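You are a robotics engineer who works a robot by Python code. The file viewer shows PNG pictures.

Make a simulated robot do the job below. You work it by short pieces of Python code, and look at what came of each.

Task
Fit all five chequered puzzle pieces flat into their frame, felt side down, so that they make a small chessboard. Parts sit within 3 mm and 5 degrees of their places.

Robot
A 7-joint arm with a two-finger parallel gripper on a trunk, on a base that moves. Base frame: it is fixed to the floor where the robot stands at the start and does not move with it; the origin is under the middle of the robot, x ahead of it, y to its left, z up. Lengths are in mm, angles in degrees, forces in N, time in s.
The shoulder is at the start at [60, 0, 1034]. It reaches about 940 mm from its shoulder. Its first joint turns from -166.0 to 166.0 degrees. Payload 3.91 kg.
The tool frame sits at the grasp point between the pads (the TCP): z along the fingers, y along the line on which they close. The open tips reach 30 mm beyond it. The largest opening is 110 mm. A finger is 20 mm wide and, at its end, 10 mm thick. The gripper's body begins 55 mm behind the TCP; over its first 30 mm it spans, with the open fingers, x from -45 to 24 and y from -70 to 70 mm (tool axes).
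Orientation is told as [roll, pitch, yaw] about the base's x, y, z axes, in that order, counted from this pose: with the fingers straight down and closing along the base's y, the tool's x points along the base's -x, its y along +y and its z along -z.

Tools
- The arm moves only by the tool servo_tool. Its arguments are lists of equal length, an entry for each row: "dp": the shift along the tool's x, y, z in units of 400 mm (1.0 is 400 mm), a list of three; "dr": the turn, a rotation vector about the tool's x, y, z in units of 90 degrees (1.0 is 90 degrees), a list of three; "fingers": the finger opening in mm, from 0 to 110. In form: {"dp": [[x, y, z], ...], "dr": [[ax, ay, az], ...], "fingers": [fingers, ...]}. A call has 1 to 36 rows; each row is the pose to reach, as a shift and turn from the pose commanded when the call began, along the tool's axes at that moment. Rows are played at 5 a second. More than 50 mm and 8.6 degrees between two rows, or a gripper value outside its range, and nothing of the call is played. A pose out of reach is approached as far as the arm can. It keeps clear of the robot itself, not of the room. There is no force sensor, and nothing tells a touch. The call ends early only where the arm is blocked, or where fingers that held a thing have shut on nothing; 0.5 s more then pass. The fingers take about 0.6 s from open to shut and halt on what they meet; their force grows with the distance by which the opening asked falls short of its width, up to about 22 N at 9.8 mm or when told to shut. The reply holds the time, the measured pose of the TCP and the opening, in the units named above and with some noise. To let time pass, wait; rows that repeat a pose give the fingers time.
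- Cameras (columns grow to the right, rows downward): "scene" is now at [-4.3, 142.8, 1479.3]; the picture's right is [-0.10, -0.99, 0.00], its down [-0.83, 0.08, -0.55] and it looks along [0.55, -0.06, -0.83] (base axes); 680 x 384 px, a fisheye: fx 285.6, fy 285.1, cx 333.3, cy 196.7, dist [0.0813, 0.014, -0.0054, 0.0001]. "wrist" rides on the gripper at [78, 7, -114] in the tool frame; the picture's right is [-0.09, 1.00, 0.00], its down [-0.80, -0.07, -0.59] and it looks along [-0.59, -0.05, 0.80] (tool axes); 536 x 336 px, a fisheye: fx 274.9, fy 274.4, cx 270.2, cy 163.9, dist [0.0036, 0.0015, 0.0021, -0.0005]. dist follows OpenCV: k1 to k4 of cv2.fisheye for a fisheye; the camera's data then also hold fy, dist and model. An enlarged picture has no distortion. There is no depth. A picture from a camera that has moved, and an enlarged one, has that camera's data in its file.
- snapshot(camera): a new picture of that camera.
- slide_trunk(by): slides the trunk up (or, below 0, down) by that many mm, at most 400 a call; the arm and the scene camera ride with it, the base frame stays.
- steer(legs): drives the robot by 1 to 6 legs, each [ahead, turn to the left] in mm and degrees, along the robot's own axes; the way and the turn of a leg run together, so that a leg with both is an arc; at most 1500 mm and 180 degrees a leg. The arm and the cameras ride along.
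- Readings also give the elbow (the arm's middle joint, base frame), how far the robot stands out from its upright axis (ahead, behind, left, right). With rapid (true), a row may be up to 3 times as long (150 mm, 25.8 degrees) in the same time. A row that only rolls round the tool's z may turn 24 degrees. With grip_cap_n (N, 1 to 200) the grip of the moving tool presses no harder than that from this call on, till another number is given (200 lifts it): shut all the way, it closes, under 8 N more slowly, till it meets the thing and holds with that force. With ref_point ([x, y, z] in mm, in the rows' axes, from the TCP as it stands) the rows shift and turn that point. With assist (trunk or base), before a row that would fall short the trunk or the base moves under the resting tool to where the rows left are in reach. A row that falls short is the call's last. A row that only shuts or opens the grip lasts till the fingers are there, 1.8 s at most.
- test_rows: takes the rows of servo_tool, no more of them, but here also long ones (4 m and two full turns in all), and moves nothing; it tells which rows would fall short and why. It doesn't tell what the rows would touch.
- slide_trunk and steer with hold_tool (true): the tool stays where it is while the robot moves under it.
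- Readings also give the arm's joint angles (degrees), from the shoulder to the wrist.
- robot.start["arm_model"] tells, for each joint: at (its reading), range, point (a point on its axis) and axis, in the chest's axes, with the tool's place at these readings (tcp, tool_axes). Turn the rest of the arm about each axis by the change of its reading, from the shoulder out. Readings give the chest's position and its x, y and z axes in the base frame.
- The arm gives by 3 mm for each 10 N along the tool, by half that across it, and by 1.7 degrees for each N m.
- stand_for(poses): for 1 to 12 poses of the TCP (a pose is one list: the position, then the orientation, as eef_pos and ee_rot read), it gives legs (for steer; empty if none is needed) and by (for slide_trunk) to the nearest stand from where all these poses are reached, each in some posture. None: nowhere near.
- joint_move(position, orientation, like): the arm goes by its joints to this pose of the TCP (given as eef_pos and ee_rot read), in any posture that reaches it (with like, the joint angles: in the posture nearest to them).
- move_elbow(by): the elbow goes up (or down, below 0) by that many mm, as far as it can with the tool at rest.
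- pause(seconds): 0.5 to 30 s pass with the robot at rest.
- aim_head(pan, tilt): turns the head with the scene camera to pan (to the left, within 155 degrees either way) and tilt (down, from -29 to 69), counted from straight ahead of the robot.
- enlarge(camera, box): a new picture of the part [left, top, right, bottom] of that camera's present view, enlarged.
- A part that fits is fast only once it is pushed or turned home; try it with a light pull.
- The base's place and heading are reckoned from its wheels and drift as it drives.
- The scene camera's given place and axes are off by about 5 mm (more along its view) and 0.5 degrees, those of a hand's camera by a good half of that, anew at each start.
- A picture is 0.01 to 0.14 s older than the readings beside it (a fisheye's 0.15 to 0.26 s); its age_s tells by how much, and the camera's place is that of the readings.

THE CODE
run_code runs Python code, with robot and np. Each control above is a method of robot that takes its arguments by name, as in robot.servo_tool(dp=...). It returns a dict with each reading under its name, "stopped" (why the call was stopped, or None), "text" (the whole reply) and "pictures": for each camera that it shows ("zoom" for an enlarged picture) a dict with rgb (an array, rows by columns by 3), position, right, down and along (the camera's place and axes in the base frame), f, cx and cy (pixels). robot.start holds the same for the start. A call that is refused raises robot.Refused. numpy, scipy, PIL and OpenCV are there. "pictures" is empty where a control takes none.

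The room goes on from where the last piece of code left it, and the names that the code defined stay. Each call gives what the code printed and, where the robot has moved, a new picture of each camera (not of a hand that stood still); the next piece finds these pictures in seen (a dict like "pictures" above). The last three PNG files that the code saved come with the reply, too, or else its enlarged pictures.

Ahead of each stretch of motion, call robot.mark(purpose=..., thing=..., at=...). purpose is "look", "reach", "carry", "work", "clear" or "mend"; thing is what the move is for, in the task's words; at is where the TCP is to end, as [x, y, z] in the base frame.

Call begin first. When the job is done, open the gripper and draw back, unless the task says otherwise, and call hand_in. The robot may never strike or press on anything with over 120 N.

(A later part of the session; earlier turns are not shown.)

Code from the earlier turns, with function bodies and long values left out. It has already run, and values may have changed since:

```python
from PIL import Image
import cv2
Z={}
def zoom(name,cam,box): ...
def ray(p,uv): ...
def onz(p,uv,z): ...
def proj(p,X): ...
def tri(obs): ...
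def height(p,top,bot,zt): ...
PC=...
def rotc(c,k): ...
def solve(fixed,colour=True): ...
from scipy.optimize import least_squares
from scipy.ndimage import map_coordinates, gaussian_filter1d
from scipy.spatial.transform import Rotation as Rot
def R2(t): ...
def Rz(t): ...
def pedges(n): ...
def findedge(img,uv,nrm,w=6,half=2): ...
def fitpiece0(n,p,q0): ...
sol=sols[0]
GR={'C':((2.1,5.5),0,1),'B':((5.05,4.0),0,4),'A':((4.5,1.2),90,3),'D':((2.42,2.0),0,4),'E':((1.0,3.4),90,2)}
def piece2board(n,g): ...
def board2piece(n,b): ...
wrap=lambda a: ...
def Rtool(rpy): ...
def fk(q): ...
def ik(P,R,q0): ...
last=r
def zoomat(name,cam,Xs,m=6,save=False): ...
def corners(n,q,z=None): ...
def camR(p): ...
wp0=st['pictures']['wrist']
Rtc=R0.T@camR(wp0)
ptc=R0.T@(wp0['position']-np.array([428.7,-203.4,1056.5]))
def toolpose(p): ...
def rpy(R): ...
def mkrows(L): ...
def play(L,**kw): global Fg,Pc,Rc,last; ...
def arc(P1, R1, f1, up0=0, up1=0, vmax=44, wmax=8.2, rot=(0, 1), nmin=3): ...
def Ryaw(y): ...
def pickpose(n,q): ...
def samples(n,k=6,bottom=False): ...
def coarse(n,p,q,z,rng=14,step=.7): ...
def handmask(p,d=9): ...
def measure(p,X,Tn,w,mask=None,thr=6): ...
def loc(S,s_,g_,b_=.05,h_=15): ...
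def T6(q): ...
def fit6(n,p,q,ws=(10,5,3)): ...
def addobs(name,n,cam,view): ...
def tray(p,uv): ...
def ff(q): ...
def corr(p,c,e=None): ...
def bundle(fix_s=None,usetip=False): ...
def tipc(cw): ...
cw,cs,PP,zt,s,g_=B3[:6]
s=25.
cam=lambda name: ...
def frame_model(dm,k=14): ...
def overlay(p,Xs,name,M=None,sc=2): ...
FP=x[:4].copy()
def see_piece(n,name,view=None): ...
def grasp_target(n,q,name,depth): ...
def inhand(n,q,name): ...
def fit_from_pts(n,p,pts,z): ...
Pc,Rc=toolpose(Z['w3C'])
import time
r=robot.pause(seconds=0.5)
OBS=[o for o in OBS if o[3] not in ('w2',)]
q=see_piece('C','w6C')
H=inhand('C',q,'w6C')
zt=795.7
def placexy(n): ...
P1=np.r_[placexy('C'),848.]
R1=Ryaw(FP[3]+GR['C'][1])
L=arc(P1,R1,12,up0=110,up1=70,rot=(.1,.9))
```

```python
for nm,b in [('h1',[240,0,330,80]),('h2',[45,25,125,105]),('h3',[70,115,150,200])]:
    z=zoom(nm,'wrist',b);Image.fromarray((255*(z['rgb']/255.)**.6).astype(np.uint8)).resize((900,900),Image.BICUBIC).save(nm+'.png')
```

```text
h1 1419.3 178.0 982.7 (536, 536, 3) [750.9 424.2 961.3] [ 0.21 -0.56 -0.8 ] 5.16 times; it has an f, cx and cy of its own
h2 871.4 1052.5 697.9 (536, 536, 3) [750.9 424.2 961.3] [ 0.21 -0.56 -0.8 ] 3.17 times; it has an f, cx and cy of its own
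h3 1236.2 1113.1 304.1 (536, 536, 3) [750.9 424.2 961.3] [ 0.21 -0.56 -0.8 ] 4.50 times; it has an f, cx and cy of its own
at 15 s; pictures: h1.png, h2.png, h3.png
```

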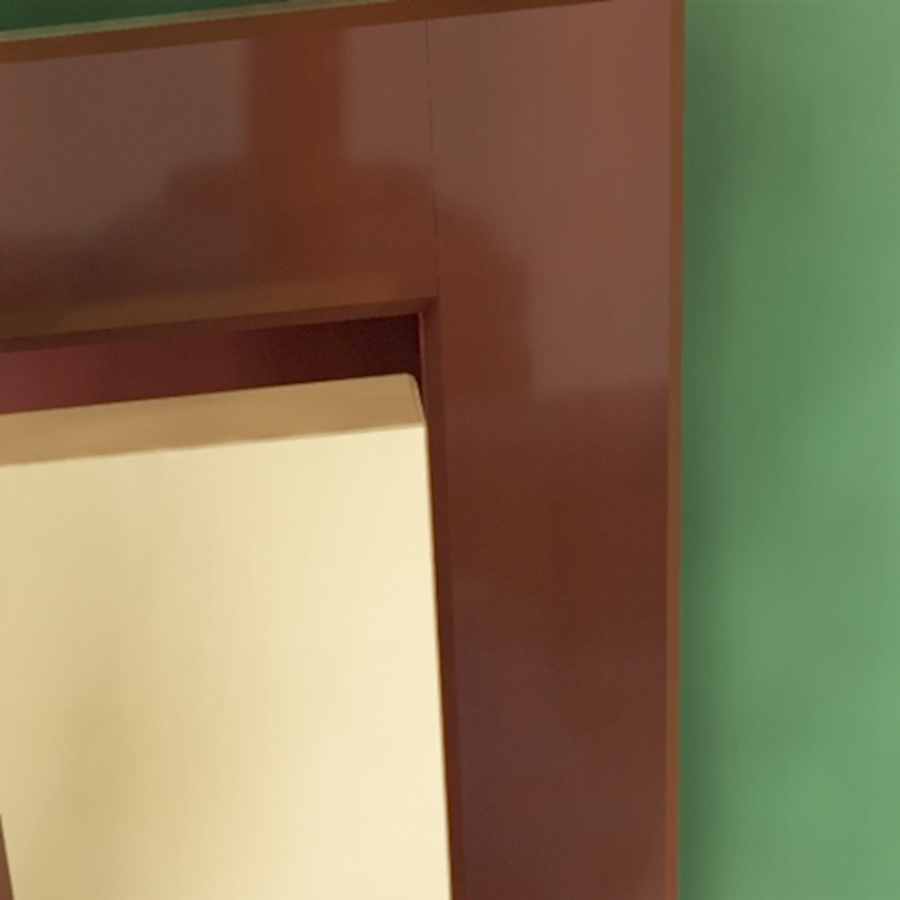

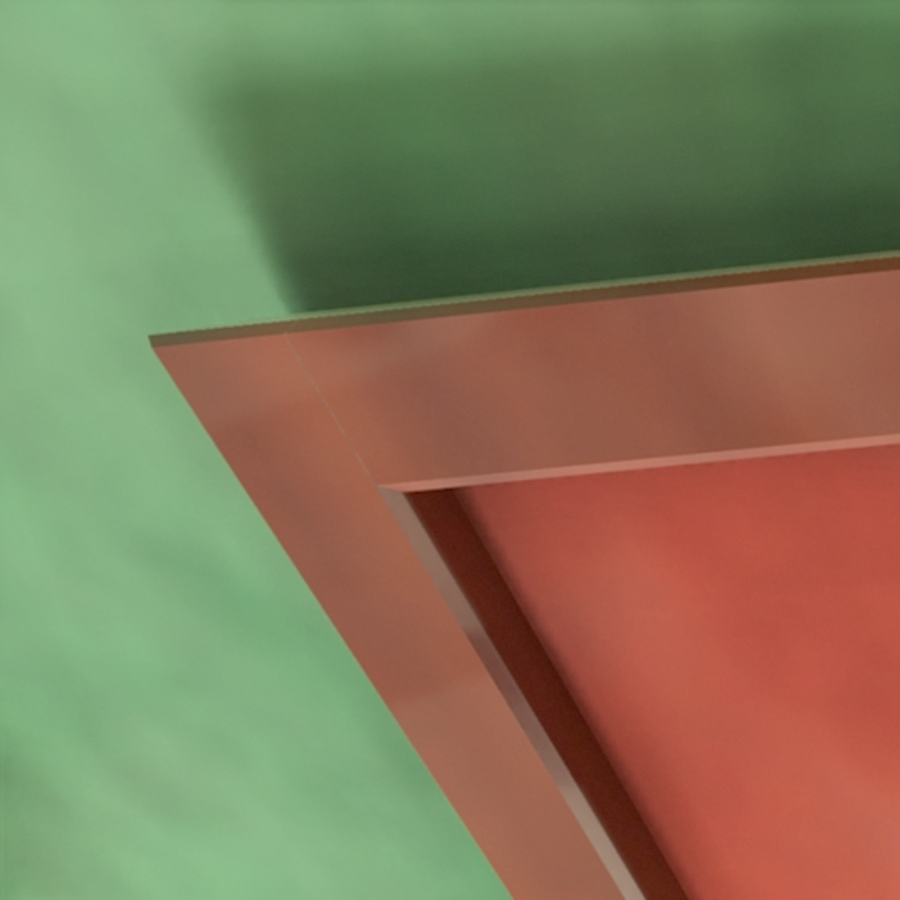

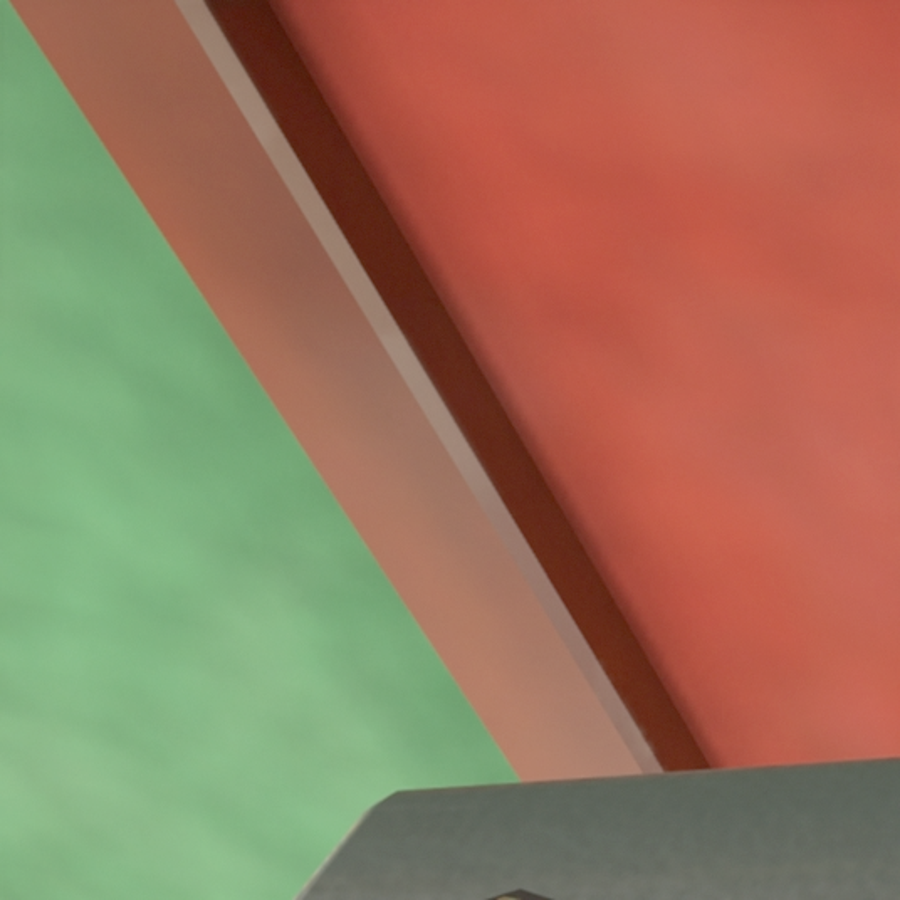

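```python
def ascam(z,P=None,R=None):
    # hand picture placed by the commanded tool pose and the calibrated mount
    P=Pc if P is None else P;R=Rc if R is None else R;Rm=R@Rtc
    o=dict(z);o.update(position=P+R@ptc,right=Rm[:,0],down=Rm[:,1],along=Rm[:,2]);return corr(o,cw)
def tiles(xs=(30,110,190,270,350,420),ys=(0,55,110),w=100):
    T=[]
    for x in xs:
        for y in ys:
            z=robot.enlarge(camera='wrist',box=[x,y,min(536,x+w),y+w-10])['pictures']['zoom'];p=ascam(z);p['g']=255*(z['rgb']/255.)**.7;T.append(p)
    return T
def rimlines(fd):
    a,b,c,dp=fd;return [(a+c,0),(a,-c),(b-c,0),(b,-c),(a,-dp)]
def rimpt(fd,j,l,u):
    r,z=rimlines(fd)[l];return np.r_[R2(90*j)@[r,u*r],z]
k9=lambda uv:(np.array(uv)+.5)*536/900-.5
manl=[('h1',1,0,(438,296)),('h1',2,0,(438,296)),('h1',1,1,(424,311)),('h1',2,1,(424,311)),('h1',1,2,(672,100)),('h1',1,2,(668,800)),('h1',1,3,(685,100)),('h1',1,3,(680,800)),('h1',2,2,(0,63)),('h1',2,2,(600,2)),
('h2',2,2,(153,347)),('h2',3,2,(153,347)),('h2',2,3,(148,336)),('h2',2,0,(378,486)),('h2',3,0,(378,486)),('h2',2,1,(405,493)),('h2',3,1,(405,493)),('h2',3,4,(690,895)),
('h3',3,2,(8,0)),('h3',3,2,(522,780)),('h3',3,0,(175,0)),('h3',3,0,(648,772)),('h3',3,1,(205,0)),('h3',3,1,(665,770)),('h3',3,4,(270,0)),('h3',3,4,(712,767))]
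def f(x):
    R,t=T6(x[:6]);o=[]
    for im,j,l,uv in manl:
        U=proj(ascam(Z[im]),np.array([rimpt(x[6:],j,l,u) for u in (-1,1)])@R.T+t);d=U[1]-U[0];d/=np.linalg.norm(d);e=k9(uv)-U[0];o.append(d[0]*e[1]-d[1]*e[0])
    return np.r_[o,(x[6]+x[7]-166)*10,x[4:6]*1]
r=least_squares(f,[*FP,0,0,75.5,90.5,1,9]);print(r.x,np.abs(r.fun).max());FQ=r.x[:6];FD=r.x[6:]
TL=tiles(xs=(40,120,200,250))
```

```text
[730.77 303.3  796.95 -64.35  -0.07   0.54  75.04  90.96   1.04   7.72] 2.228736721681912
at 15 s; pictures: 100_zoom.png, 101_zoom.png, 102_zoom.png
```

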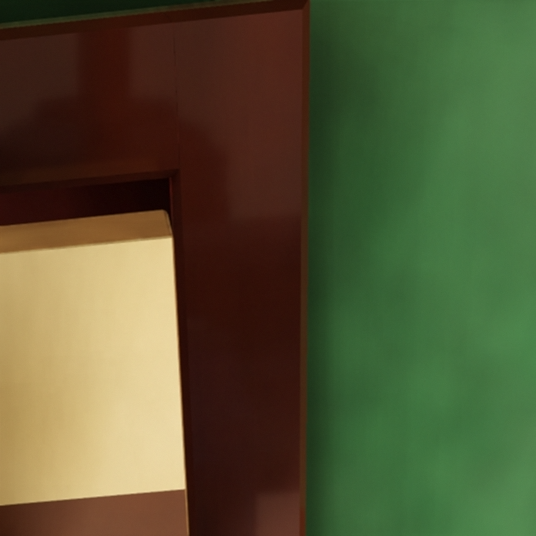

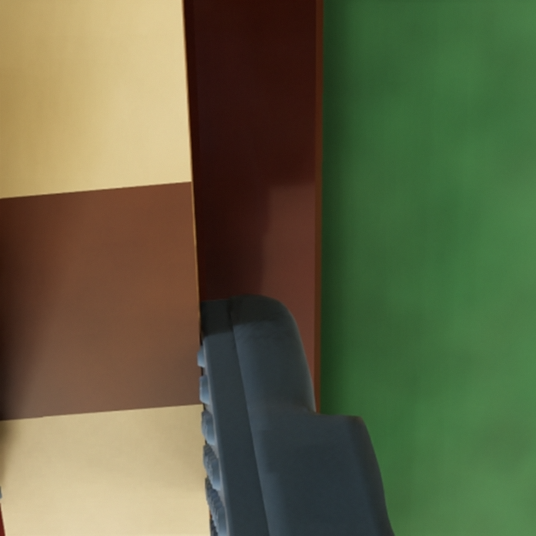

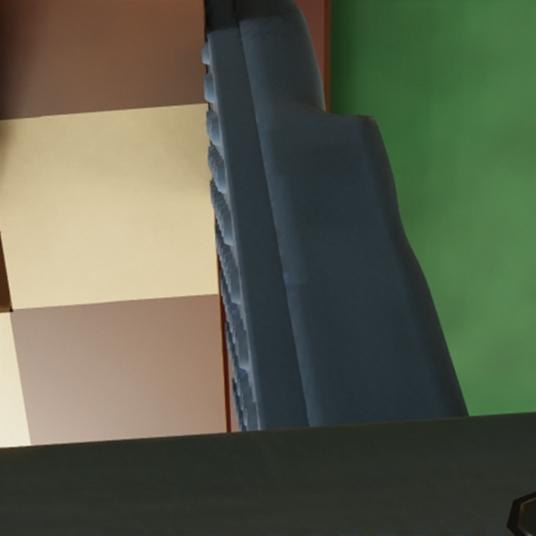

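```python
TH=15.;GS=.4
def pboxes(n,R,t,m=0):
    return [(R,R@np.array([(i+.5)*s,(j+.5)*s,-TH/2])+t,np.array([s/2-GS+m,s/2-GS+m,TH/2+m])) for i,j in (PC[n] if isinstance(n,str) else n)]+\
           [(R,R@np.r_[(a+b)/2*s,-TH/2]+t,np.array([s/2-GS+m,s/2-GS+m,TH/2+m])) for a,b,d,k,v in pedges(n) if k=='in']
def hboxes(w,P=None,R=None):
    P=Pc if P is None else P;R=Rc if R is None else R;o=[]
    for sg in (-1,1):
        for c,h in [((0.5,sg*(w/2+5.2),10),(12,6.6,22)),((0.5,sg*(w/2+8),-25),(12.5,9.5,31)),((0.5,sg*(w/2+11),-45),(13,12.5,25))]: o.append((R,P+R@np.array(c),np.array(h)))
    return o
def rboxes(R,t,m=0):
    a,b,c,dp=FD;return [(R@Rz(90*j),t+R@Rz(90*j)@np.array([(a+b)/2,0,-8.5]),np.array([(b-a)/2+m,b,8+m])) for j in range(4)]
def occl(o,X,boxes):
    hit=np.zeros(len(X),bool)
    for R,c,h in boxes:
        a=(X-c)@R;d=(o-X)@R;d=np.where(np.abs(d)<1e-9,1e-9,d);t1=(-h-a)/d;t2=(h-a)/d
        lo=np.minimum(t1,t2).max(1);hi=np.maximum(t1,t2).min(1);hit|=(hi>np.maximum(lo,0))&(lo<1)
    return hit
def bodyhide(p,X):
    w=dict(wp0);w.update({k:p[k] for k in ('position','right','down','along')});U=proj(w,X)
    lim=np.interp(U[:,0],[0,70,88,160,260,380,450,470,536],[250,235,191,189,184,176,172,200,200]);return (U[:,1]>lim-1)
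def meas_tiles(TL,X,Tn,wmm,vis,thr=4):
    out=[]
    UU=[proj(p,X) for p in TL];sc=np.array([np.where((U.min(1)>14)&(U.max(1)<p['rgb'].shape[0]-15),p['f']*(1-np.abs(U-268).max(1)/2000),-1) for p,U in zip(TL,UU)]);bi=sc.argmax(0)
    for k,p in enumerate(TL):
        idx=np.where((bi==k)&(sc.max(0)>0)&vis)[0]
        if not len(idx): continue
        U=UU[k][idx];T=proj(p,X[idx]+Tn[idx]*.1)-U;N=np.c_[-T[:,1],T[:,0]];N/=np.linalg.norm(N,axis=1)[:,None]
        ppm=p['f']/((X[idx]-p['position'])@p['along']);I=[];M=[];NN=[];PM=[]
        for i,u,nn,pm in zip(idx,U,N,ppm):
            f=findedge(p['g'],u,nn,max(1.5,round(wmm*pm*4)/4),half=4)
            if f is not None and f[1]>thr: I.append(i);M.append(f[0]);NN.append(nn);PM.append(pm)
        if I: out.append((p,np.array(I),np.array(M),np.array(NN),np.array(PM)))
    return out
def resid(ms,X): return np.concatenate([((proj(p,X[I])-M)*N).sum(1)/pm for p,I,M,N,pm in ms]) if ms else np.zeros(0)
def fitpiece(n,TL,q,boxes,ws=(1.5,.6,.35),tiltw=.03,tilt0=(0,0),z0=None,ret=False):
    S=samples(n,8);Lc=loc(S,s,GS,.02);Tn=np.c_[S['D'][:,::-1],np.zeros(len(Lc))];q=np.array(q,float);o=TL[0]['position']
    for w in ws:
        R,t=T6(q);X=Lc@R.T+t;vis=~occl(o,X,boxes)&~bodyhide(TL[0],X)
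        side=((o-X)*(np.c_[S['D'],np.zeros(len(X))]@R.T)).sum(1)/(o[2]-X[:,2])*TH
        vis&=~(S['out']&(side>0)&(side<1.2))
        ms=meas_tiles(TL,X,Tn@R.T,w,vis)
        def f(q): R,t=T6(q);return np.r_[resid(ms,Lc@R.T+t),np.repeat((q[4:6]-tilt0)*tiltw,4),[] if z0 is None else np.repeat((q[2]-z0)*.3,10)]
        r=least_squares(f,q,loss='cauchy' if w<1 else 'soft_l1',f_scale=.08);q=r.x
    print(' fit',n if isinstance(n,str) else 'cube',q,len(r.fun),np.median(np.abs(r.fun)).round(3));return (q,ms) if ret else q
RS=[(j,l,u) for j in range(4) for l in range(5) for u in np.linspace(-.97,.97,50)]
RJ=np.array([x[0] for x in RS]);RL=np.array([x[1] for x in RS]);RU=np.array([x[2] for x in RS])
RD=np.array([np.r_[R2(90*j)@[1,0],0] for j in RJ]);RT=np.array([np.r_[R2(90*j)@[0,1],0] for j in RJ])
def rimX(fd):
    rz=np.array(rimlines(fd))[RL];return (RD+RT*RU[:,None])*rz[:,:1]+rz[:,1:]*[0,0,1]
def rimvis(o,R,t,fd):
    v=(o-t)@R-rimX(fd);k=(v*RD).sum(1)/v[:,2]
    return np.select([RL==0,RL==1,RL==2,RL==3,RL==4],[(k<.45)|(k>1.05),k<.45,(k>-.45)|(k<-1.05),((k>-.45)&(k<0))|(k>.1),k<-.15],False)
def fitframe(TL,q,boxes,ws=(.45,.3),free=False,tiltw=.03):
    x=np.r_[q,FD];o=TL[0]['position']
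    for w in ws:
        R,t=T6(x);X=rimX(x[6:])@R.T+t;vis=rimvis(o,R,t,x[6:])&~occl(o,X,boxes)&~bodyhide(TL[0],X)
        ms=meas_tiles(TL,X,RT@R.T,w,vis,thr=2.5)
        def f(x): R,t=T6(x);return np.r_[resid(ms,rimX(x[6:] if free else FD)@R.T+t),np.repeat(x[4:6]*tiltw,4),(x[6]+x[7]-FD[0]-FD[1])*5,(x[6:]-FD)*.001]
        r=least_squares(f,x,loss='cauchy',f_scale=.08);x=r.x
    print(' frame',x,len(r.fun),np.median(np.abs(r.fun)).round(3));return x,ms
def q6(R,t):
    z=R[:,2];rx=-np.degrees(np.arcsin(z[1]));ry=np.degrees(np.arctan2(z[0],z[2]));M=Rot.from_euler('xy',[rx,ry],degrees=True).as_matrix().T@R
    return np.r_[t,np.degrees(np.arctan2(M[1,0],M[0,0])),rx,ry]
def held_q(): return q6(Rc@H[0],Pc+Rc@H[1])
hb=hboxes(last['grip_width'])
qC=fitpiece('C',TL,held_q(),hb)
x,ms=fitframe(TL,FQ,hb+pboxes('C',*T6(qC),m=1),free=True);FQ=x[:6];FD=x[6:]
R,t=T6(FQ);e=resid(ms,rimX(FD)@R.T+t);I=np.concatenate([m[1] for m in ms])
for j in range(4):
    for l in range(5):
        m=(RJ[I]==j)&(RL[I]==l)
        if m.any(): print(j,l,m.sum(),np.median(e[m]).round(3),e[m].std().round(3))
def rel(n,q,FQ,pr=True):
    Rf,tf=T6(FQ);R,t=T6(q);b=np.array(GR[n][0]);X=Rf.T@(R@np.r_[board2piece(n,b)*s,0]+t-tf)-np.r_[(b-3)*s,0];r=q6(Rf.T@R@Rz(-90*sol[n][0]),X)
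    if pr: print(' rel',n,'du,dv,top above rim,yaw,tilts',r)
    return r
rel('C',qC,FQ)
for n in 'AB':
    q=fitpiece(n,tiles(xs=(0,),ys=(50,130),w=80),[*PP[n][:2],zt,PP[n][2],0,0],[],ws=(3,1.5,.6,.35),tiltw=.3,tilt0=FQ[4:6]);print(PP[n],T6(FQ)[0].T@(q[:3]-FQ[:3]))
```

```text
fit C [808.86 312.75 826.62 115.81   0.23   0.17] 96 0.019
 frame [730.59 303.29 797.21 -64.36   0.13   0.08  75.17  90.83   0.96   7.25] 283 0.009
1 0 2 0.035 0.01
1 2 20 -0.002 0.017
1 3 21 -0.004 0.02
2 0 49 0.004 0.019
2 1 49 0.005 0.027
2 2 49 0.001 0.009
3 1 39 0.003 0.014
3 4 41 0.002 0.014
 rel C du,dv,top above rim,yaw,tilts [ 0.3  -0.49 29.61  0.17 -0.04  0.13]
 fit A [ 508.29  336.31  798.85 -112.11    0.8     0.12] 69 0.019
[ 504.74  333.43 -111.41] [-125.98 -186.11    1.26]
 fit B [478.22 170.73 795.34 -77.05   0.25   0.02] 146 0.044
[479.01 170.33 -76.99] [  10.28 -284.88   -1.92]
at 15 s; pictures: 104_zoom.png, 105_zoom.png, 106_zoom.png
```

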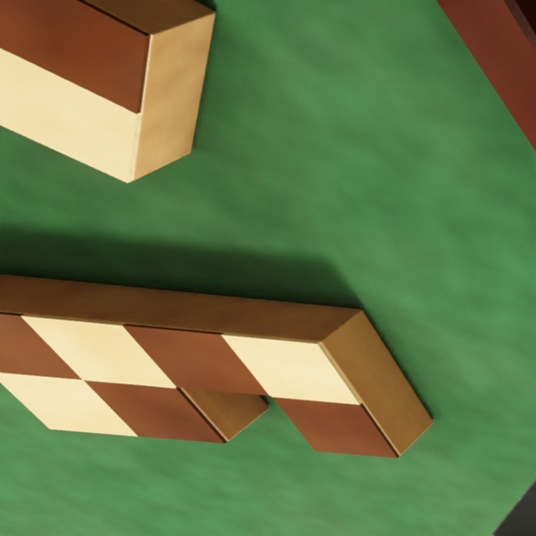

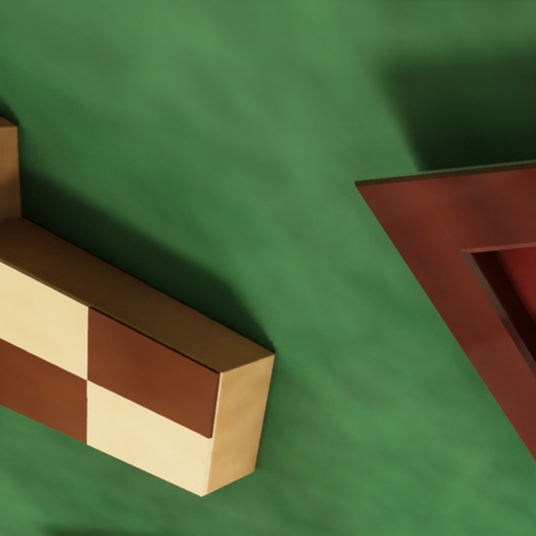

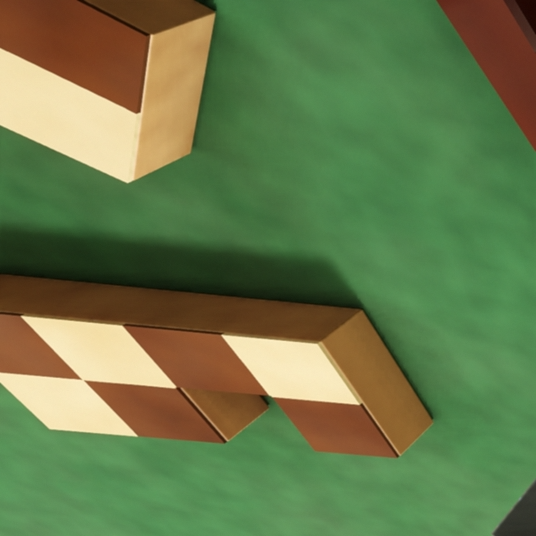

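```python
def target(n,q,FQ,ztop,off=(0,0,0),tilt=1.):
    Rf,tf=T6(FQ);R,t=T6(q);b=np.array(GR[n][0]);g=R@np.r_[board2piece(n,b)*s,0]+t
    gd=tf+Rf@np.r_[(b-3)*s+off[:2],ztop];rv=Rot.from_matrix(Rf@Rz(90*sol[n][0]+off[2])@R.T).as_rotvec()*[tilt,tilt,1];dR=Rot.from_rotvec(rv).as_matrix()
    return gd+dR@(Pc-g),dR@Rc
def setH(q):
    global H
    R,t=T6(q);H=(Rc.T@R,Rc.T@(t-Pc))
setH(qC)
P1,R1=target('C',qC,FQ,17.5)
play([(Pc*.35+P1*.65,R1,12),(P1,R1,12)]);robot.pause(seconds=.5)
TL=tiles(xs=(20,100,180,250));hb=hboxes(last['grip_width'])
qC=fitpiece('C',TL,held_q(),hb)
def framesearch(TL,FQ,boxes,rng=1.6):
    # coarse search on edge strength, so that the two lines of a chamfer are not mixed up
    R,t=T6(FQ);o=TL[0]['position'];X=rimX(FD)@R.T+t;vis=rimvis(o,R,t,FD)&~occl(o,X,boxes)&~bodyhide(TL[0],X);X=X[vis];G=[]
    for p in TL:
        U=proj(p,X);m=(U.min(1)>25)&(U.max(1)<510)
        if m.any():
            g=cv2.GaussianBlur(p['g'],(0,0),1.3);e=np.sqrt((cv2.Sobel(g,cv2.CV_64F,1,0)**2+cv2.Sobel(g,cv2.CV_64F,0,1)**2).sum(2));G.append((p,X[m],np.sqrt(e)))
    a=np.arange(-rng,rng+.01,.2);D=np.array(np.meshgrid(a,a,np.arange(-2.4,2.41,.2))).reshape(3,-1).T;sc=np.zeros(len(D))
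    for p,Xm,e in G:
        U=proj(p,(Xm[None]+D[:,None]).reshape(-1,3));sc+=map_coordinates(e,U[:,::-1].T,order=1).reshape(len(D),-1).sum(1)
    q=FQ.copy();q[:3]+=D[sc.argmax()];print(' search',D[sc.argmax()]);return q
bx=hb+pboxes('C',*T6(qC),m=1)
x,ms=fitframe(TL,framesearch(TL,FQ,bx),bx,ws=(.45,.4,.3));FQ=x[:6];rel('C',qC,FQ);
z=zoom('a','wrist',[150,0,400,200])
```

```text
t 16.1 stopped None | cmd [777.22 350.57 835.89] [  0.04  -0.13 -64.4 ] | cam [778.51 351.88 834.61] [ -0.05   0.07 -64.6 ] | eef [778.2, 351.9, 835.5] [0.0, 0.1, -64.6] grip 23.4 
 q [-39.0, 67.1, -22.1, 49.8, 22.3, 66.4, 85.4] [-479.0, 131.0]
 fit C [809.07 313.15 814.63 115.65   0.15   0.  ] 94 0.019
 search [-0.  -0.6 -0.6]
 frame [730.8  302.92 796.9  -64.06   0.08  -0.11  75.17  90.83   0.96   7.25] 256 0.009
 rel C du,dv,top above rim,yaw,tilts [-0.03  0.14 17.68 -0.29 -0.07  0.12]
a 476.1 255.7 411.0 (536, 536, 3) [751.  424.9 948.7] [ 0.2  -0.56 -0.81] 1.73 times; it has an f, cx and cy of its own
at 17 s; pictures: scene, wrist, a.png
```

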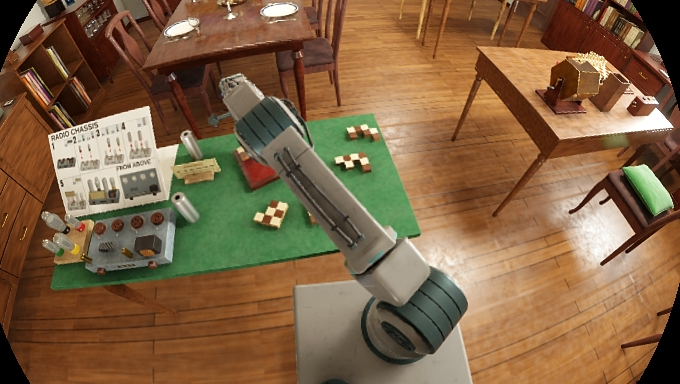

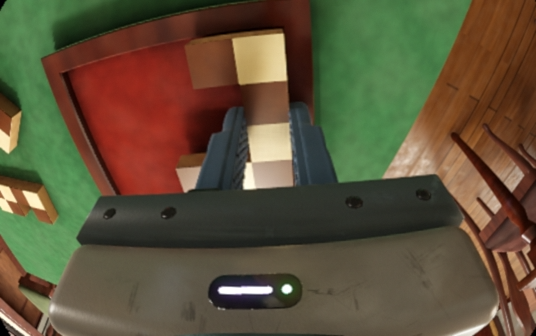

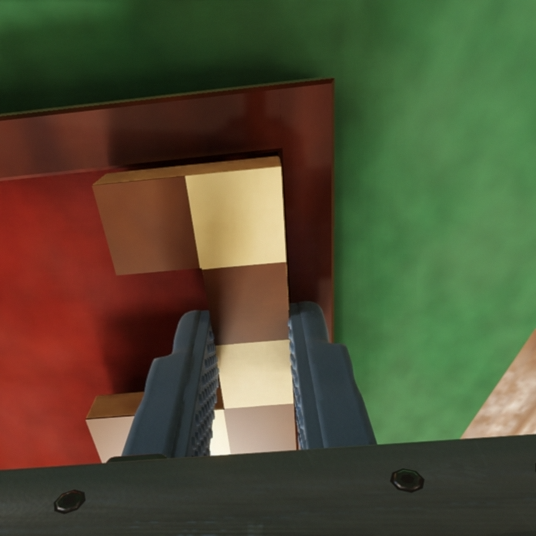

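```python
def look(n,placed=(),xs=(20,100,180,250),ys=(0,55,110),search=True):
    global TL,FQ,qh
    TL=tiles(xs=xs,ys=ys);hb=hboxes(last['grip_width'])
    qh=fitpiece(n,TL,held_q(),hb);bx=hb+pboxes(n,*T6(qh),m=1)
    x,ms=fitframe(TL,framesearch(TL,FQ,bx) if search else FQ,bx,ws=(.45,.4,.3));FQ=x[:6];return rel(n,qh,FQ)
setH(qC)
P1,R1=target('C',qC,FQ,9.4,off=(0,0,-.08),tilt=0)
play([(Pc*.35+P1*.65,R1,12),(P1,R1,12)]);robot.pause(seconds=.5)
r=look('C');print(H[1],Rc.T@(qh[:3]-Pc))
z=zoom('a','wrist',[150,0,400,200])
```

```text
t 17.2 stopped None | cmd [777.13 350.49 827.62] [  0.04  -0.13 -64.2 ] | cam [779.58 351.07 827.52] [  0.04  -0.02 -64.03] | eef [778.4, 350.7, 827.6] [-0.1, 0.0, -64.1] grip 23.4 
 q [-38.9, 67.7, -21.9, 49.9, 22.3, 65.7, 84.8] [-479.0, 131.0]
 fit C [809.11 313.18 806.36 115.88   0.17  -0.09] 96 0.021
 search [-0.2  0.6 -0.2]
 frame [730.42 303.16 796.04 -64.39   0.     0.07  75.17  90.83   0.96   7.25] 260 0.008
 rel C du,dv,top above rim,yaw,tilts [ 0.03  0.05 10.44  0.27  0.21  0.08]
[-47.45  12.54  21.38] [-47.46  12.53  21.37]
a 476.1 255.7 411.0 (536, 536, 3) [751.  423.9 941.5] [ 0.21 -0.55 -0.8 ] 1.73 times; it has an f, cx and cy of its own
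at 18 s; pictures: scene, wrist, a.png
```

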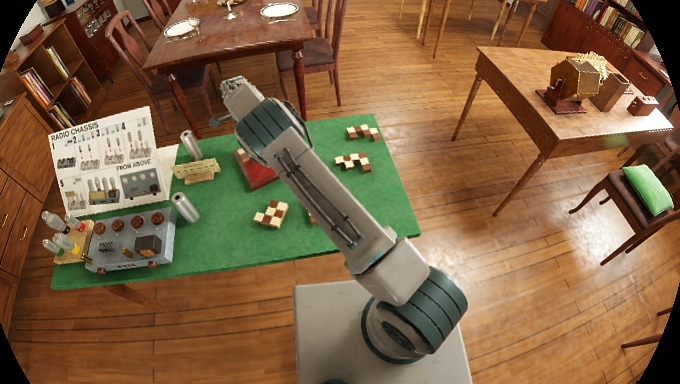

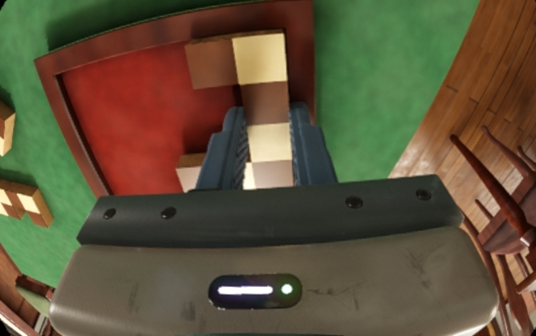

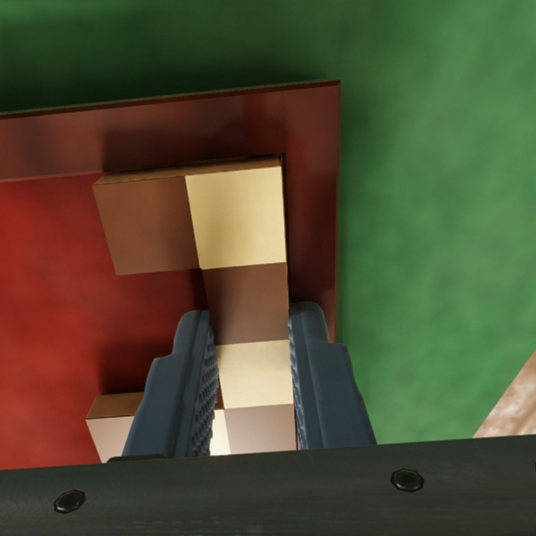

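```python
robot.mark(purpose='clear',thing='U-shaped puzzle piece',at=(Pc+[0,0,1]).tolist())
play([(Pc+[0,0,.7],Rc,24),(Pc+[0,0,1],Rc,36)]);robot.pause(seconds=.5)
TL=tiles(xs=(20,100,180,250));hb=hboxes(last['grip_width'])
def nominal_q(n,FQ,ztop=7.7,off=(0,0,0)):
    Rf,tf=T6(FQ);b=np.array(GR[n][0]);R=Rf@Rz(90*sol[n][0]+off[2]);return q6(R,tf+Rf@np.r_[(b-3)*s+off[:2],ztop]-R@np.r_[board2piece(n,b)*s,0])
bx=hb+pboxes('C',*T6(nominal_q('C',FQ)),m=1.5)
x,ms=fitframe(TL,framesearch(TL,FQ,bx),bx,ws=(.45,.4,.3));FQ=x[:6]
q=fitpiece('C',TL,nominal_q('C',FQ),hb);PL={'C':rel('C',q,FQ)}
z=zoom('a','wrist',[150,0,400,200])
```

```text
t 18.2 stopped None | cmd [777.13 350.49 828.62] [  0.04  -0.13 -64.2 ] | cam [778.04 351.79 828.08] [  0.12  -0.14 -64.11] | eef [778.4, 350.4, 827.6] [0.0, -0.1, -64.1] grip 36.6 
 q [-39.0, 67.5, -21.9, 50.3, 22.3, 65.4, 84.8] [-479.0, 131.0]
 search [-0.   0.2  1.4]
 frame [730.45 303.42 797.16 -64.38  -0.01   0.15  75.17  90.83   0.96   7.25] 237 0.008
 fit C [808.77 313.5  805.6  116.08   0.09  -0.01] 127 0.021
 rel C du,dv,top above rim,yaw,tilts [-0.13 -0.43  8.62  0.46  0.19  0.02]
a 476.1 255.7 411.0 (536, 536, 3) [749.4 424.8 941.9] [ 0.21 -0.56 -0.8 ] 1.73 times; it has an f, cx and cy of its own
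at 19 s; pictures: scene, wrist, a.png
```

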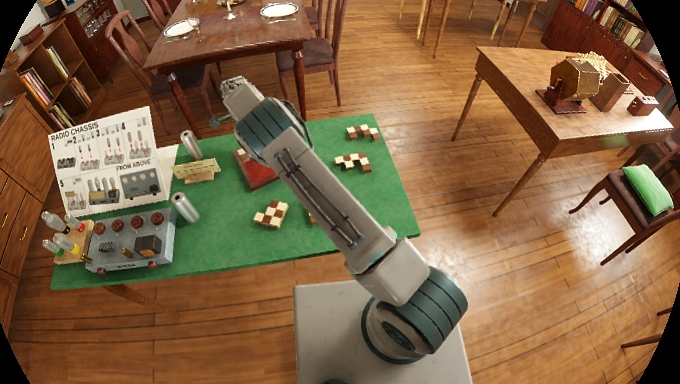

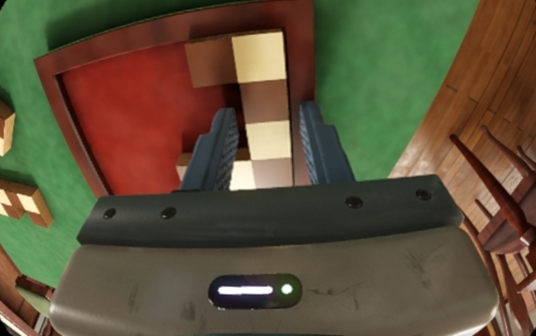

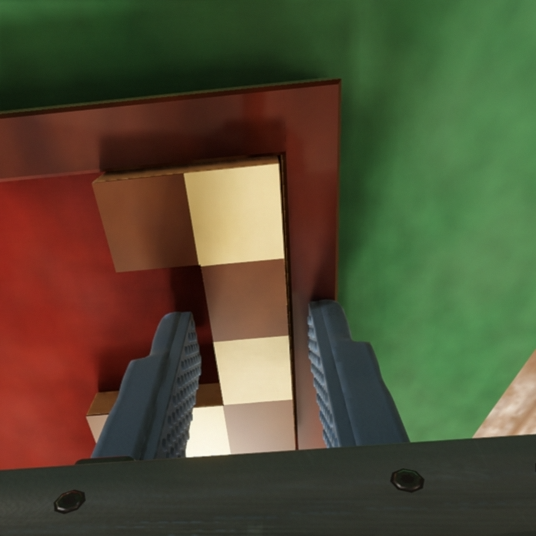

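```python
Rf=T6(FQ)[0];U_,V_=Rz(FQ[3])[:,0],Rz(FQ[3])[:,1]
R,t=T6(q);gp=Rc.T@(R@np.r_[board2piece('C',GR['C'][0])*s,0]+t-Pc);print(gp)
d=(36.4-24.2)/2+gp[1]+1.0;P1=Pc+V_*d+[0,0,2];print(d)
robot.mark(purpose='work',thing='U-shaped puzzle piece',at=P1.tolist())
play([(Pc+V_*d*.7+[0,0,2],Rc,36),(P1,Rc,36)]);robot.pause(seconds=.5)
def lookplaced(ns,xs=(20,100,180,250),ys=(0,55,110),held=None):
    global TL,FQ,qh
    TL=tiles(xs=xs,ys=ys);hb=hboxes(last['grip_width'])
    if held: qh=fitpiece(held,TL,held_q(),hb);hb=hb+pboxes(held,*T6(qh),m=1)
    nq=lambda n:nominal_q(n,FQ,PL[n][2] if n in PL else 8.4,PL[n][[0,1,3]] if n in PL else np.zeros(3))
    cube=lambda m:pboxes({(4,3):1},T6(FQ)[0],T6(FQ)[1]+T6(FQ)[0]@[-75,-75,8.3],m=m)
    al=sorted(set(ns)|set(PL));bx=hb+sum([pboxes(n,*T6(nq(n)),m=1.) for n in al],[])+cube(1)
    x,ms=fitframe(TL,framesearch(TL,FQ,bx,rng=2.4),bx,ws=(.45,.4,.3));FQ=x[:6]
    for n in ns:
        q=fitpiece(n,TL,nq(n),hb,ws=(1.2,.5,.3) if len(al)==1 else (.9,.35,.25),tilt0=FQ[4:6],tiltw=.2);PL[n]=rel(n,q,FQ)
    if held: return rel(held,qh,FQ)
PL['C'][[1,3]]=.4,0
lookplaced('C');z=zoom('a','wrist',[150,0,400,200])
```

```text
[ 0.42 -0.36 22.96]
6.740798855221976
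t 19.6 stopped None | cmd [783.2  353.41 830.62] [  0.04  -0.13 -64.2 ] | cam [784.26 353.58 829.6 ] [  0.03  -0.07 -64.  ] | eef [784.2, 352.3, 831.0] [0.0, -0.1, -64.1] grip 36.6 
 q [-38.4, 68.9, -21.9, 46.9, 22.2, 67.3, 85.3] [-479.0, 131.0]
 search [-0.4 -0.6 -1. ]
 frame [730.23 302.97 796.74 -64.34   0.16  -0.32  75.17  90.83   0.96   7.25] 231 0.016
 fit C [809.82 313.42 805.42 115.65   0.13  -0.25] 86 0.021
 rel C du,dv,top above rim,yaw,tilts [ 0.05  1.32  8.22 -0.02 -0.07 -0.  ]
a 476.1 255.7 411.0 (536, 536, 3) [755.3 426.8 943.4] [ 0.21 -0.55 -0.8 ] 1.73 times; it has an f, cx and cy of its own
at 20 s; pictures: scene, wrist, a.png
```

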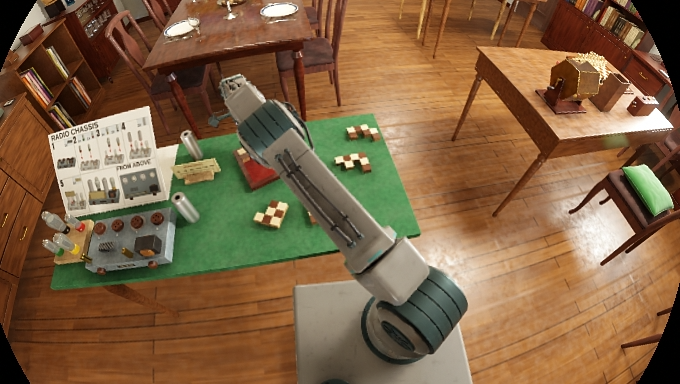

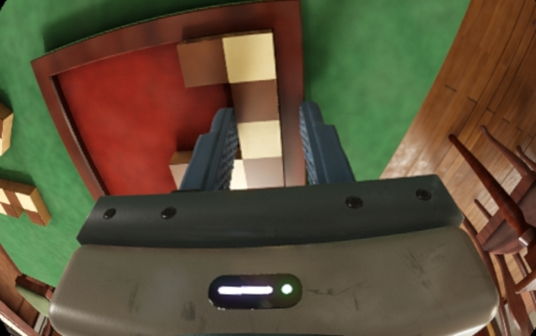

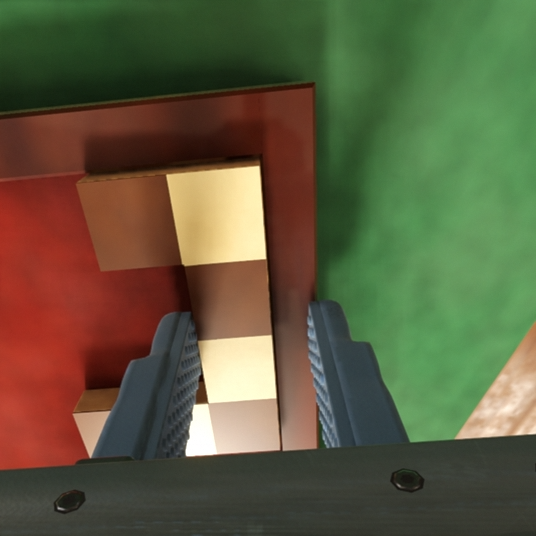

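```python
def linestat(ms,FQ):
    R,t=T6(FQ);e=resid(ms,rimX(FD)@R.T+t);I=np.concatenate([m[1] for m in ms])
    print([(j,l,int(m.sum()),float(np.median(e[m]).round(2)),float(e[m].std().round(2))) for j in range(4) for l in range(5) for m in [(RJ[I]==j)&(RL[I]==l)] if m.any()])
hb=hboxes(36.6);qq=nominal_q('C',FQ,PL['C'][2],PL['C'][[0,1,3]]);bx=hb+pboxes('C',*T6(qq),m=.3)
x,ms=fitframe(TL,FQ,bx);linestat(ms,x[:6])
p=ascam(zoom('a','wrist',[225,0,315,90]));p['rgb']=(255*(p['rgb']/255.)**.6).astype(np.uint8)
R,t=T6(x);Rq,tq=T6(qq)
overlay(p,np.r_[(rimX(FD)@R.T+t)[RL<4],loc(samples('C',6,True),s,GS,.02)@Rq.T+tq],'a')
```

```text
frame [730.24 302.97 796.71 -64.34   0.15  -0.29  75.17  90.83   0.96   7.25] 246 0.016
[(1, 2, 1, -0.1, 0.0), (1, 3, 16, 0.01, 0.03), (2, 0, 48, 0.01, 0.01), (2, 1, 48, 0.01, 0.03), (2, 2, 50, -0.02, 0.02), (3, 1, 34, 0.02, 0.01), (3, 4, 36, -0.01, 0.01)]
a 1307.0 269.0 896.6 (536, 536, 3) [755.3 426.8 943.4] [ 0.21 -0.55 -0.8 ] 4.75 times; it has an f, cx and cy of its own
at 20 s; pictures: a.png
```

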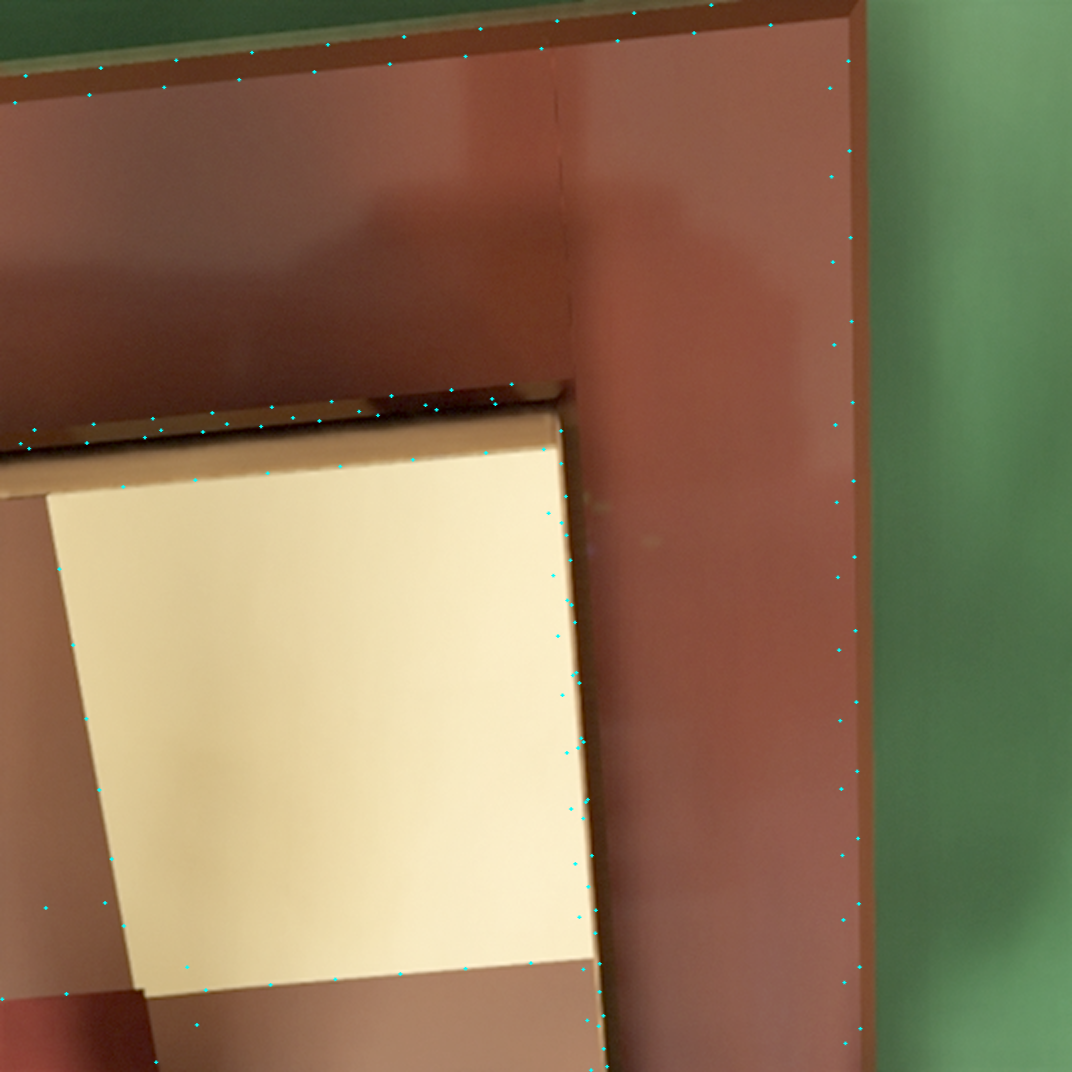

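```python
def framesearch(TL,FQ,boxes,rng=3):
    q=np.array(FQ,float);o=TL[0]['position'];T2=[]
    for p in TL:
        a=p['rgb'].astype(float);c=np.clip((a[...,0]-a[...,1])/(a[...,0]+a[...,1]+8),-.15,.15)*500;p2=dict(p);p2['g']=np.dstack([c,c*0,c*0]);T2.append(p2)
    q0=q.copy()
    for w in (rng,1.2):
        R,t=T6(q);Lx=rimX(FD);v=(o-t)@R-Lx;k=(v*RD).sum(1)/v[:,2]
        Lx[(RL==3)&(k>0),2]=-15.5
        X=Lx@R.T+t;vis=(((RL==3)&(k>-1))|((RL==2)&(k<=-1)))&~occl(o,X,boxes)&~bodyhide(TL[0],X)
        ms=meas_tiles(T2,X,RT@R.T,w,vis,thr=8)
        def f(q): R,t=T6(q);return np.r_[resid(ms,Lx@R.T+t),np.repeat(q[4:6]*.15,4),(q[:3]-q0[:3])*.02]
        q=least_squares(f,q,loss='soft_l1',f_scale=.1).x
    print(' search',q-FQ);return q
lookplaced('C')
```

```text
search [ 1.03 -0.07  0.95  0.03 -0.24  0.37]
 frame [731.25 302.74 797.84 -64.34   0.02  -0.1   75.17  90.83   0.96   7.25] 177 0.022
 fit C [809.83 313.41 805.4  115.65   0.04  -0.16] 86 0.014
 rel C du,dv,top above rim,yaw,tilts [-0.59  0.47  7.39 -0.01  0.06 -0.02]
at 20 s; pictures: 185_zoom.png, 186_zoom.png, 187_zoom.png
```

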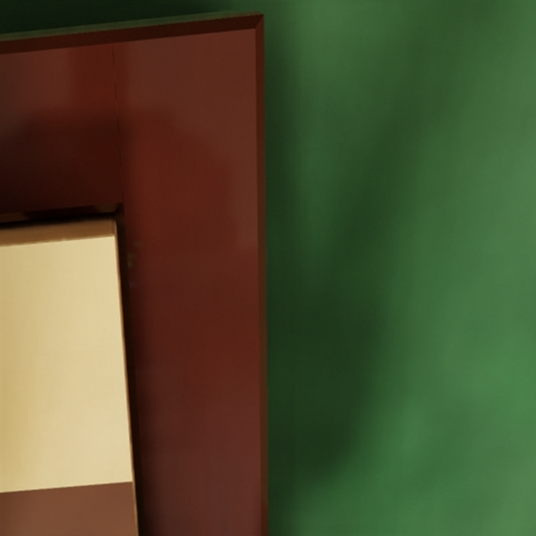

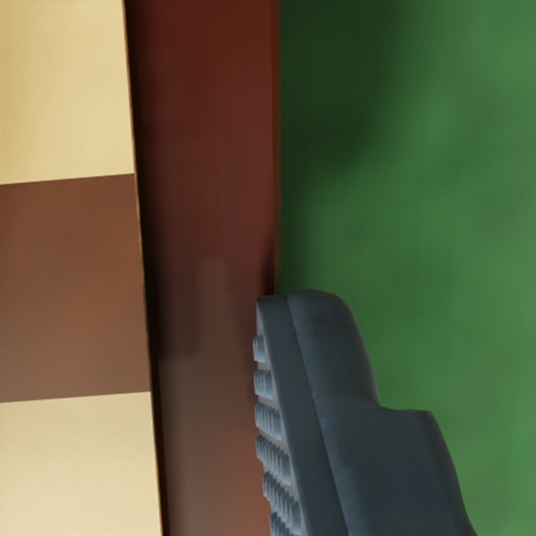

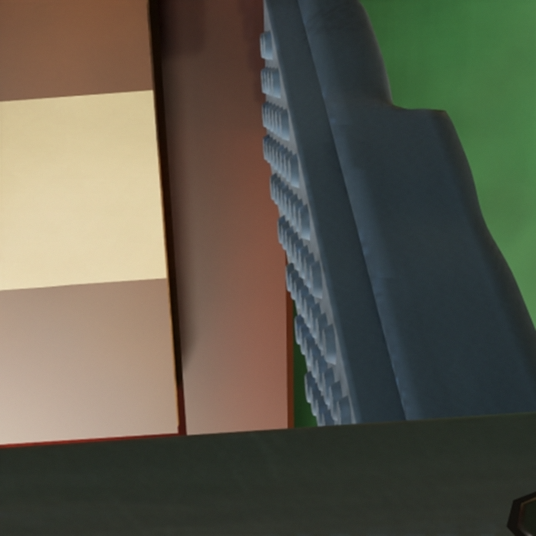

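```python
def cands(TL,X,Tn,wmm,vis,thr=1.5,K=8):
    # edge candidates per sample; all tiles share one optical centre, so work in normalised picture coordinates
    p0=dict(TL[0]);p0.update(f=1.,cx=0.,cy=0.)
    UU=[proj(p,X) for p in TL];sc=np.array([np.where((U.min(1)>30)&(U.max(1)<505),p['f']*(1-np.abs(U-268).max(1)/2000),-1) for p,U in zip(TL,UU)]);bi=sc.argmax(0)
    U0=proj(p0,X);T=proj(p0,X+Tn*.1)-U0;T/=np.linalg.norm(T,axis=1)[:,None];N=np.c_[-T[:,1],T[:,0]];dep=(X-p0['position'])@p0['along']
    I=[];C=[];A=[]
    for i in np.where(vis&(sc.max(0)>0))[0]:
        p=TL[bi[i]];w=min(25,wmm*p['f']/dep[i]);ss=np.arange(-w-2,w+2,.25);pts=UU[bi[i]][i]+ss[:,None,None]*N[i]+np.arange(-5,5.1)[None,:,None]*T[i]
        pr=np.stack([map_coordinates(p['g'][...,c],[pts[...,1],pts[...,0]],order=1,mode='nearest').mean(1) for c in range(3)],1)
        g=np.linalg.norm(gaussian_filter1d(pr,3,axis=0,order=1),axis=1)*4
        j=np.where((g[1:-1]>g[:-2])&(g[1:-1]>=g[2:])&(g[1:-1]>max(thr,g.max()*.12))&(np.abs(ss[1:-1])<w))[0]+1;j=j[np.argsort(-g[j])][:K]
        if len(j):
            o=ss[j]+.125*(g[j-1]-g[j+1])/(g[j-1]-2*g[j]+g[j+1]);I.append(i);C.append(np.r_[o/p['f']*dep[i],np.full(K-len(j),99)]);A.append(np.r_[g[j],np.zeros(K-len(j))])
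    I=np.array(I);return p0,I,U0[I],N[I],dep[I],np.array(C),np.array(A)
def multifit(c,Lx,q0,starts,tiltw=.05,tilt0=(0,0)):
    p0,I,U0,N,dep,C,A=c;Lx=Lx[I]
    def off(q): R,t=T6(q);return ((proj(p0,Lx@R.T+t)-U0)*N).sum(1)*dep
    o0=off(q0);J=np.stack([(off(q0+np.eye(6)[k]*.01)-o0)/.01 for k in range(6)],1);ar=np.arange(len(I))
    Pm=np.diag([1e-3,1e-3,1e-3,1e-3,4*tiltw**2,4*tiltw**2]);pm=np.r_[0,0,0,0,np.array(tilt0)-q0[4:6]]
    def run(d,sgs,exact=False):
        for sg in sgs:
            pr=off(q0+d) if exact else o0+J@d;E=C-pr[:,None];k=np.abs(E).argmin(1);e=E[ar,k];w=1/(1+(e/sg)**2)**2;P_=Pm*(sg/.05)**2
            d=d+np.linalg.solve(J.T@(J*w[:,None])+P_,J.T@(w*e)+P_@(pm-d))
        return (np.exp(-(e/.07)**2)*np.minimum(1,A[ar,k]/5)**.5).sum(),d,e
    res=sorted([run(np.array(d,float),[.4,.3,.2,.12,.08,.06]) for d in starts],key=lambda r:-r[0])
    sc,d,e=run(res[0][1],[.1,.06,.05,.05],True);alt=next((r[0] for r in res if np.abs(r[1]-res[0][1])[:3].max()>.4),0)
    return q0+d,sc,alt,e,I
def fitframe2(TL,q,boxes):
    o=TL[0]['position'];q=framesearch(TL,q,boxes);R,t=T6(q);X=rimX(FD)@R.T+t;vis=rimvis(o,R,t,FD)&~occl(o,X,boxes)&~bodyhide(TL[0],X)
    c=cands(TL,X,RT@R.T,2.2,vis);a=(-.8,-.3,.3,.8)
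    q,sc,alt,e,I=multifit(c,rimX(FD),q,[[x,y,z,w,0,0] for x in a for y in a for z in (-1.4,-.5,.5,1.4) for w in (-.15,.15)])
    print(' frame',q,'score',round(sc),'next',round(alt),'of',len(I),[(j,l,int((np.abs(e[m])<.07).sum()),int(m.sum())) for j in range(4) for l in range(5) for m in [(RJ[I]==j)&(RL[I]==l)] if m.any()]);return q
def fitpiece2(n,TL,q,boxes,tilt0=(0,0),tiltw=.05):
    S=samples(n,8);Lc=loc(S,s,GS,.02);Tn=np.c_[S['D'][:,::-1],np.zeros(len(Lc))];q=np.array(q,float);o=TL[0]['position']
    R,t=T6(q);X=Lc@R.T+t;vis=~occl(o,X,boxes)&~bodyhide(TL[0],X)
    side=((o-X)*(np.c_[S['D'],np.zeros(len(X))]@R.T)).sum(1)/(o[2]-X[:,2])*TH;vis&=~(S['out']&(side>0)&(side<1.))
    if vis.sum()<20: return None
    c=cands(TL,X,Tn@R.T,2,vis,thr=3);a=(-.7,0,.7)
    q,sc,alt,e,I=multifit(c,Lc,q,[[x,y,z,0,0,0] for x in a for y in a for z in (-1,0,1)],tiltw,tilt0)
    print(' fit',n if isinstance(n,str) else 'cube',q,'score',round(sc),'next',round(alt),'of',len(I));return q
def lookplaced(ns,xs=(20,100,180,250),ys=(0,55,110),held=None,new=True):
    global TL,FQ,qh
    if new: TL=tiles(xs=xs,ys=ys)
    hb=hboxes(last['grip_width'])
    if held: qh=fitpiece2(held,TL,held_q(),hb,tilt0=held_q()[4:6]);hb=hb+pboxes(held,*T6(qh),m=.6)
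    nq=lambda n:nominal_q(n,FQ,PL[n][2] if n in PL else 8.4,PL[n][[0,1,3]] if n in PL else np.zeros(3))
    cube=lambda m:pboxes({(4,3):1},T6(FQ)[0],T6(FQ)[1]+T6(FQ)[0]@[-75,-75,8.3],m=m)
    al=sorted(set(ns)|set(PL));bx=hb+sum([pboxes(n,*T6(nq(n)),m=.6) for n in al],[])+cube(1)
    FQ=fitframe2(TL,FQ,bx)
    for n in ns:
        q=fitpiece2(n,TL,nq(n),hb,tilt0=FQ[4:6],tiltw=.2)
        if q is not None: PL[n]=rel(n,q,FQ)
    if held: return rel(held,qh,FQ)
PL['C'][:3]=0,.5,8.4
lookplaced('C',new=False)
```

```text
search [ 0.01  0.17 -0.15  0.03 -0.1   0.14]
 frame [730.97 303.37 796.98 -64.38   0.02   0.08] score 254 next 233 of 348 [(1, 0, 22, 34), (1, 2, 15, 15), (1, 3, 15, 15), (2, 0, 44, 50), (2, 1, 48, 50), (2, 2, 50, 50), (3, 0, 0, 33), (3, 1, 34, 34), (3, 2, 0, 32), (3, 4, 35, 35)]
 fit C [809.81 313.43 805.36 115.57   0.     0.08] score 64 next 39 of 78
 rel C du,dv,top above rim,yaw,tilts [ 0.    0.47  8.47 -0.05 -0.01 -0.01]
at 20 s; pictures: none, as the robot has not moved
```

```python
o=TL[0]['position'];R,t=T6(FQ);X=rimX(FD)@R.T+t;vis=(RJ==3)&~bodyhide(TL[0],X)
c=cands(TL,X,RT@R.T,3.5,vis);I=c[1]
for l in (0,1,2,4):
    m=np.where(RL[I]==l)[0]
    for k in m[::10]: print(l,round(RU[I[k]],2),c[5][k][:4],c[6][k][:4])
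```

```text
0 -0.97 [-1.57  0.57 -2.94 -0.99] [22.42 18.68  8.01  3.82]
0 -0.57 [-1.61  0.62 99.   99.  ] [56.41 14.68  0.    0.  ]
0 -0.18 [-1.61  0.61 99.   99.  ] [52.07 21.48  0.    0.  ]
0 0.22 [-1.62  0.6  99.   99.  ] [41.75  7.9   0.    0.  ]
1 -0.97 [ 0.01  2.18 -3.4   0.6 ] [32.82 19.11  7.19  5.69]
1 -0.57 [-0.01  2.24 99.   99.  ] [58.67 17.16  0.    0.  ]
1 -0.18 [-0.01  2.23 99.   99.  ] [51.36 21.47  0.    0.  ]
1 0.22 [-0.01  2.21 99.   99.  ] [41.72  7.87  0.    0.  ]
2 -0.97 [ 0.53 99.   99.   99.  ] [33.49  0.    0.    0.  ]
2 -0.57 [ 0.55 99.   99.   99.  ] [23.38  0.    0.    0.  ]
2 -0.18 [ 0.53 99.   99.   99.  ] [27.32  0.    0.    0.  ]
2 0.22 [ 0.55 99.   99.   99.  ] [21.43  0.    0.    0.  ]
4 -0.97 [-1.41  0.02  1.44 -3.35] [10.86  7.96  1.86  1.72]
4 -0.57 [-0.01 -0.91  1.37 99.  ] [12.72  8.27  1.53  0.  ]
4 -0.18 [ 0.01 -1.23 99.   99.  ] [15.12  8.2   0.    0.  ]
4 0.22 [-0.01 -1.11 -2.83 99.  ] [14.91  8.17  1.8   0.  ]
at 20 s; pictures: none, as the robot has not moved
```

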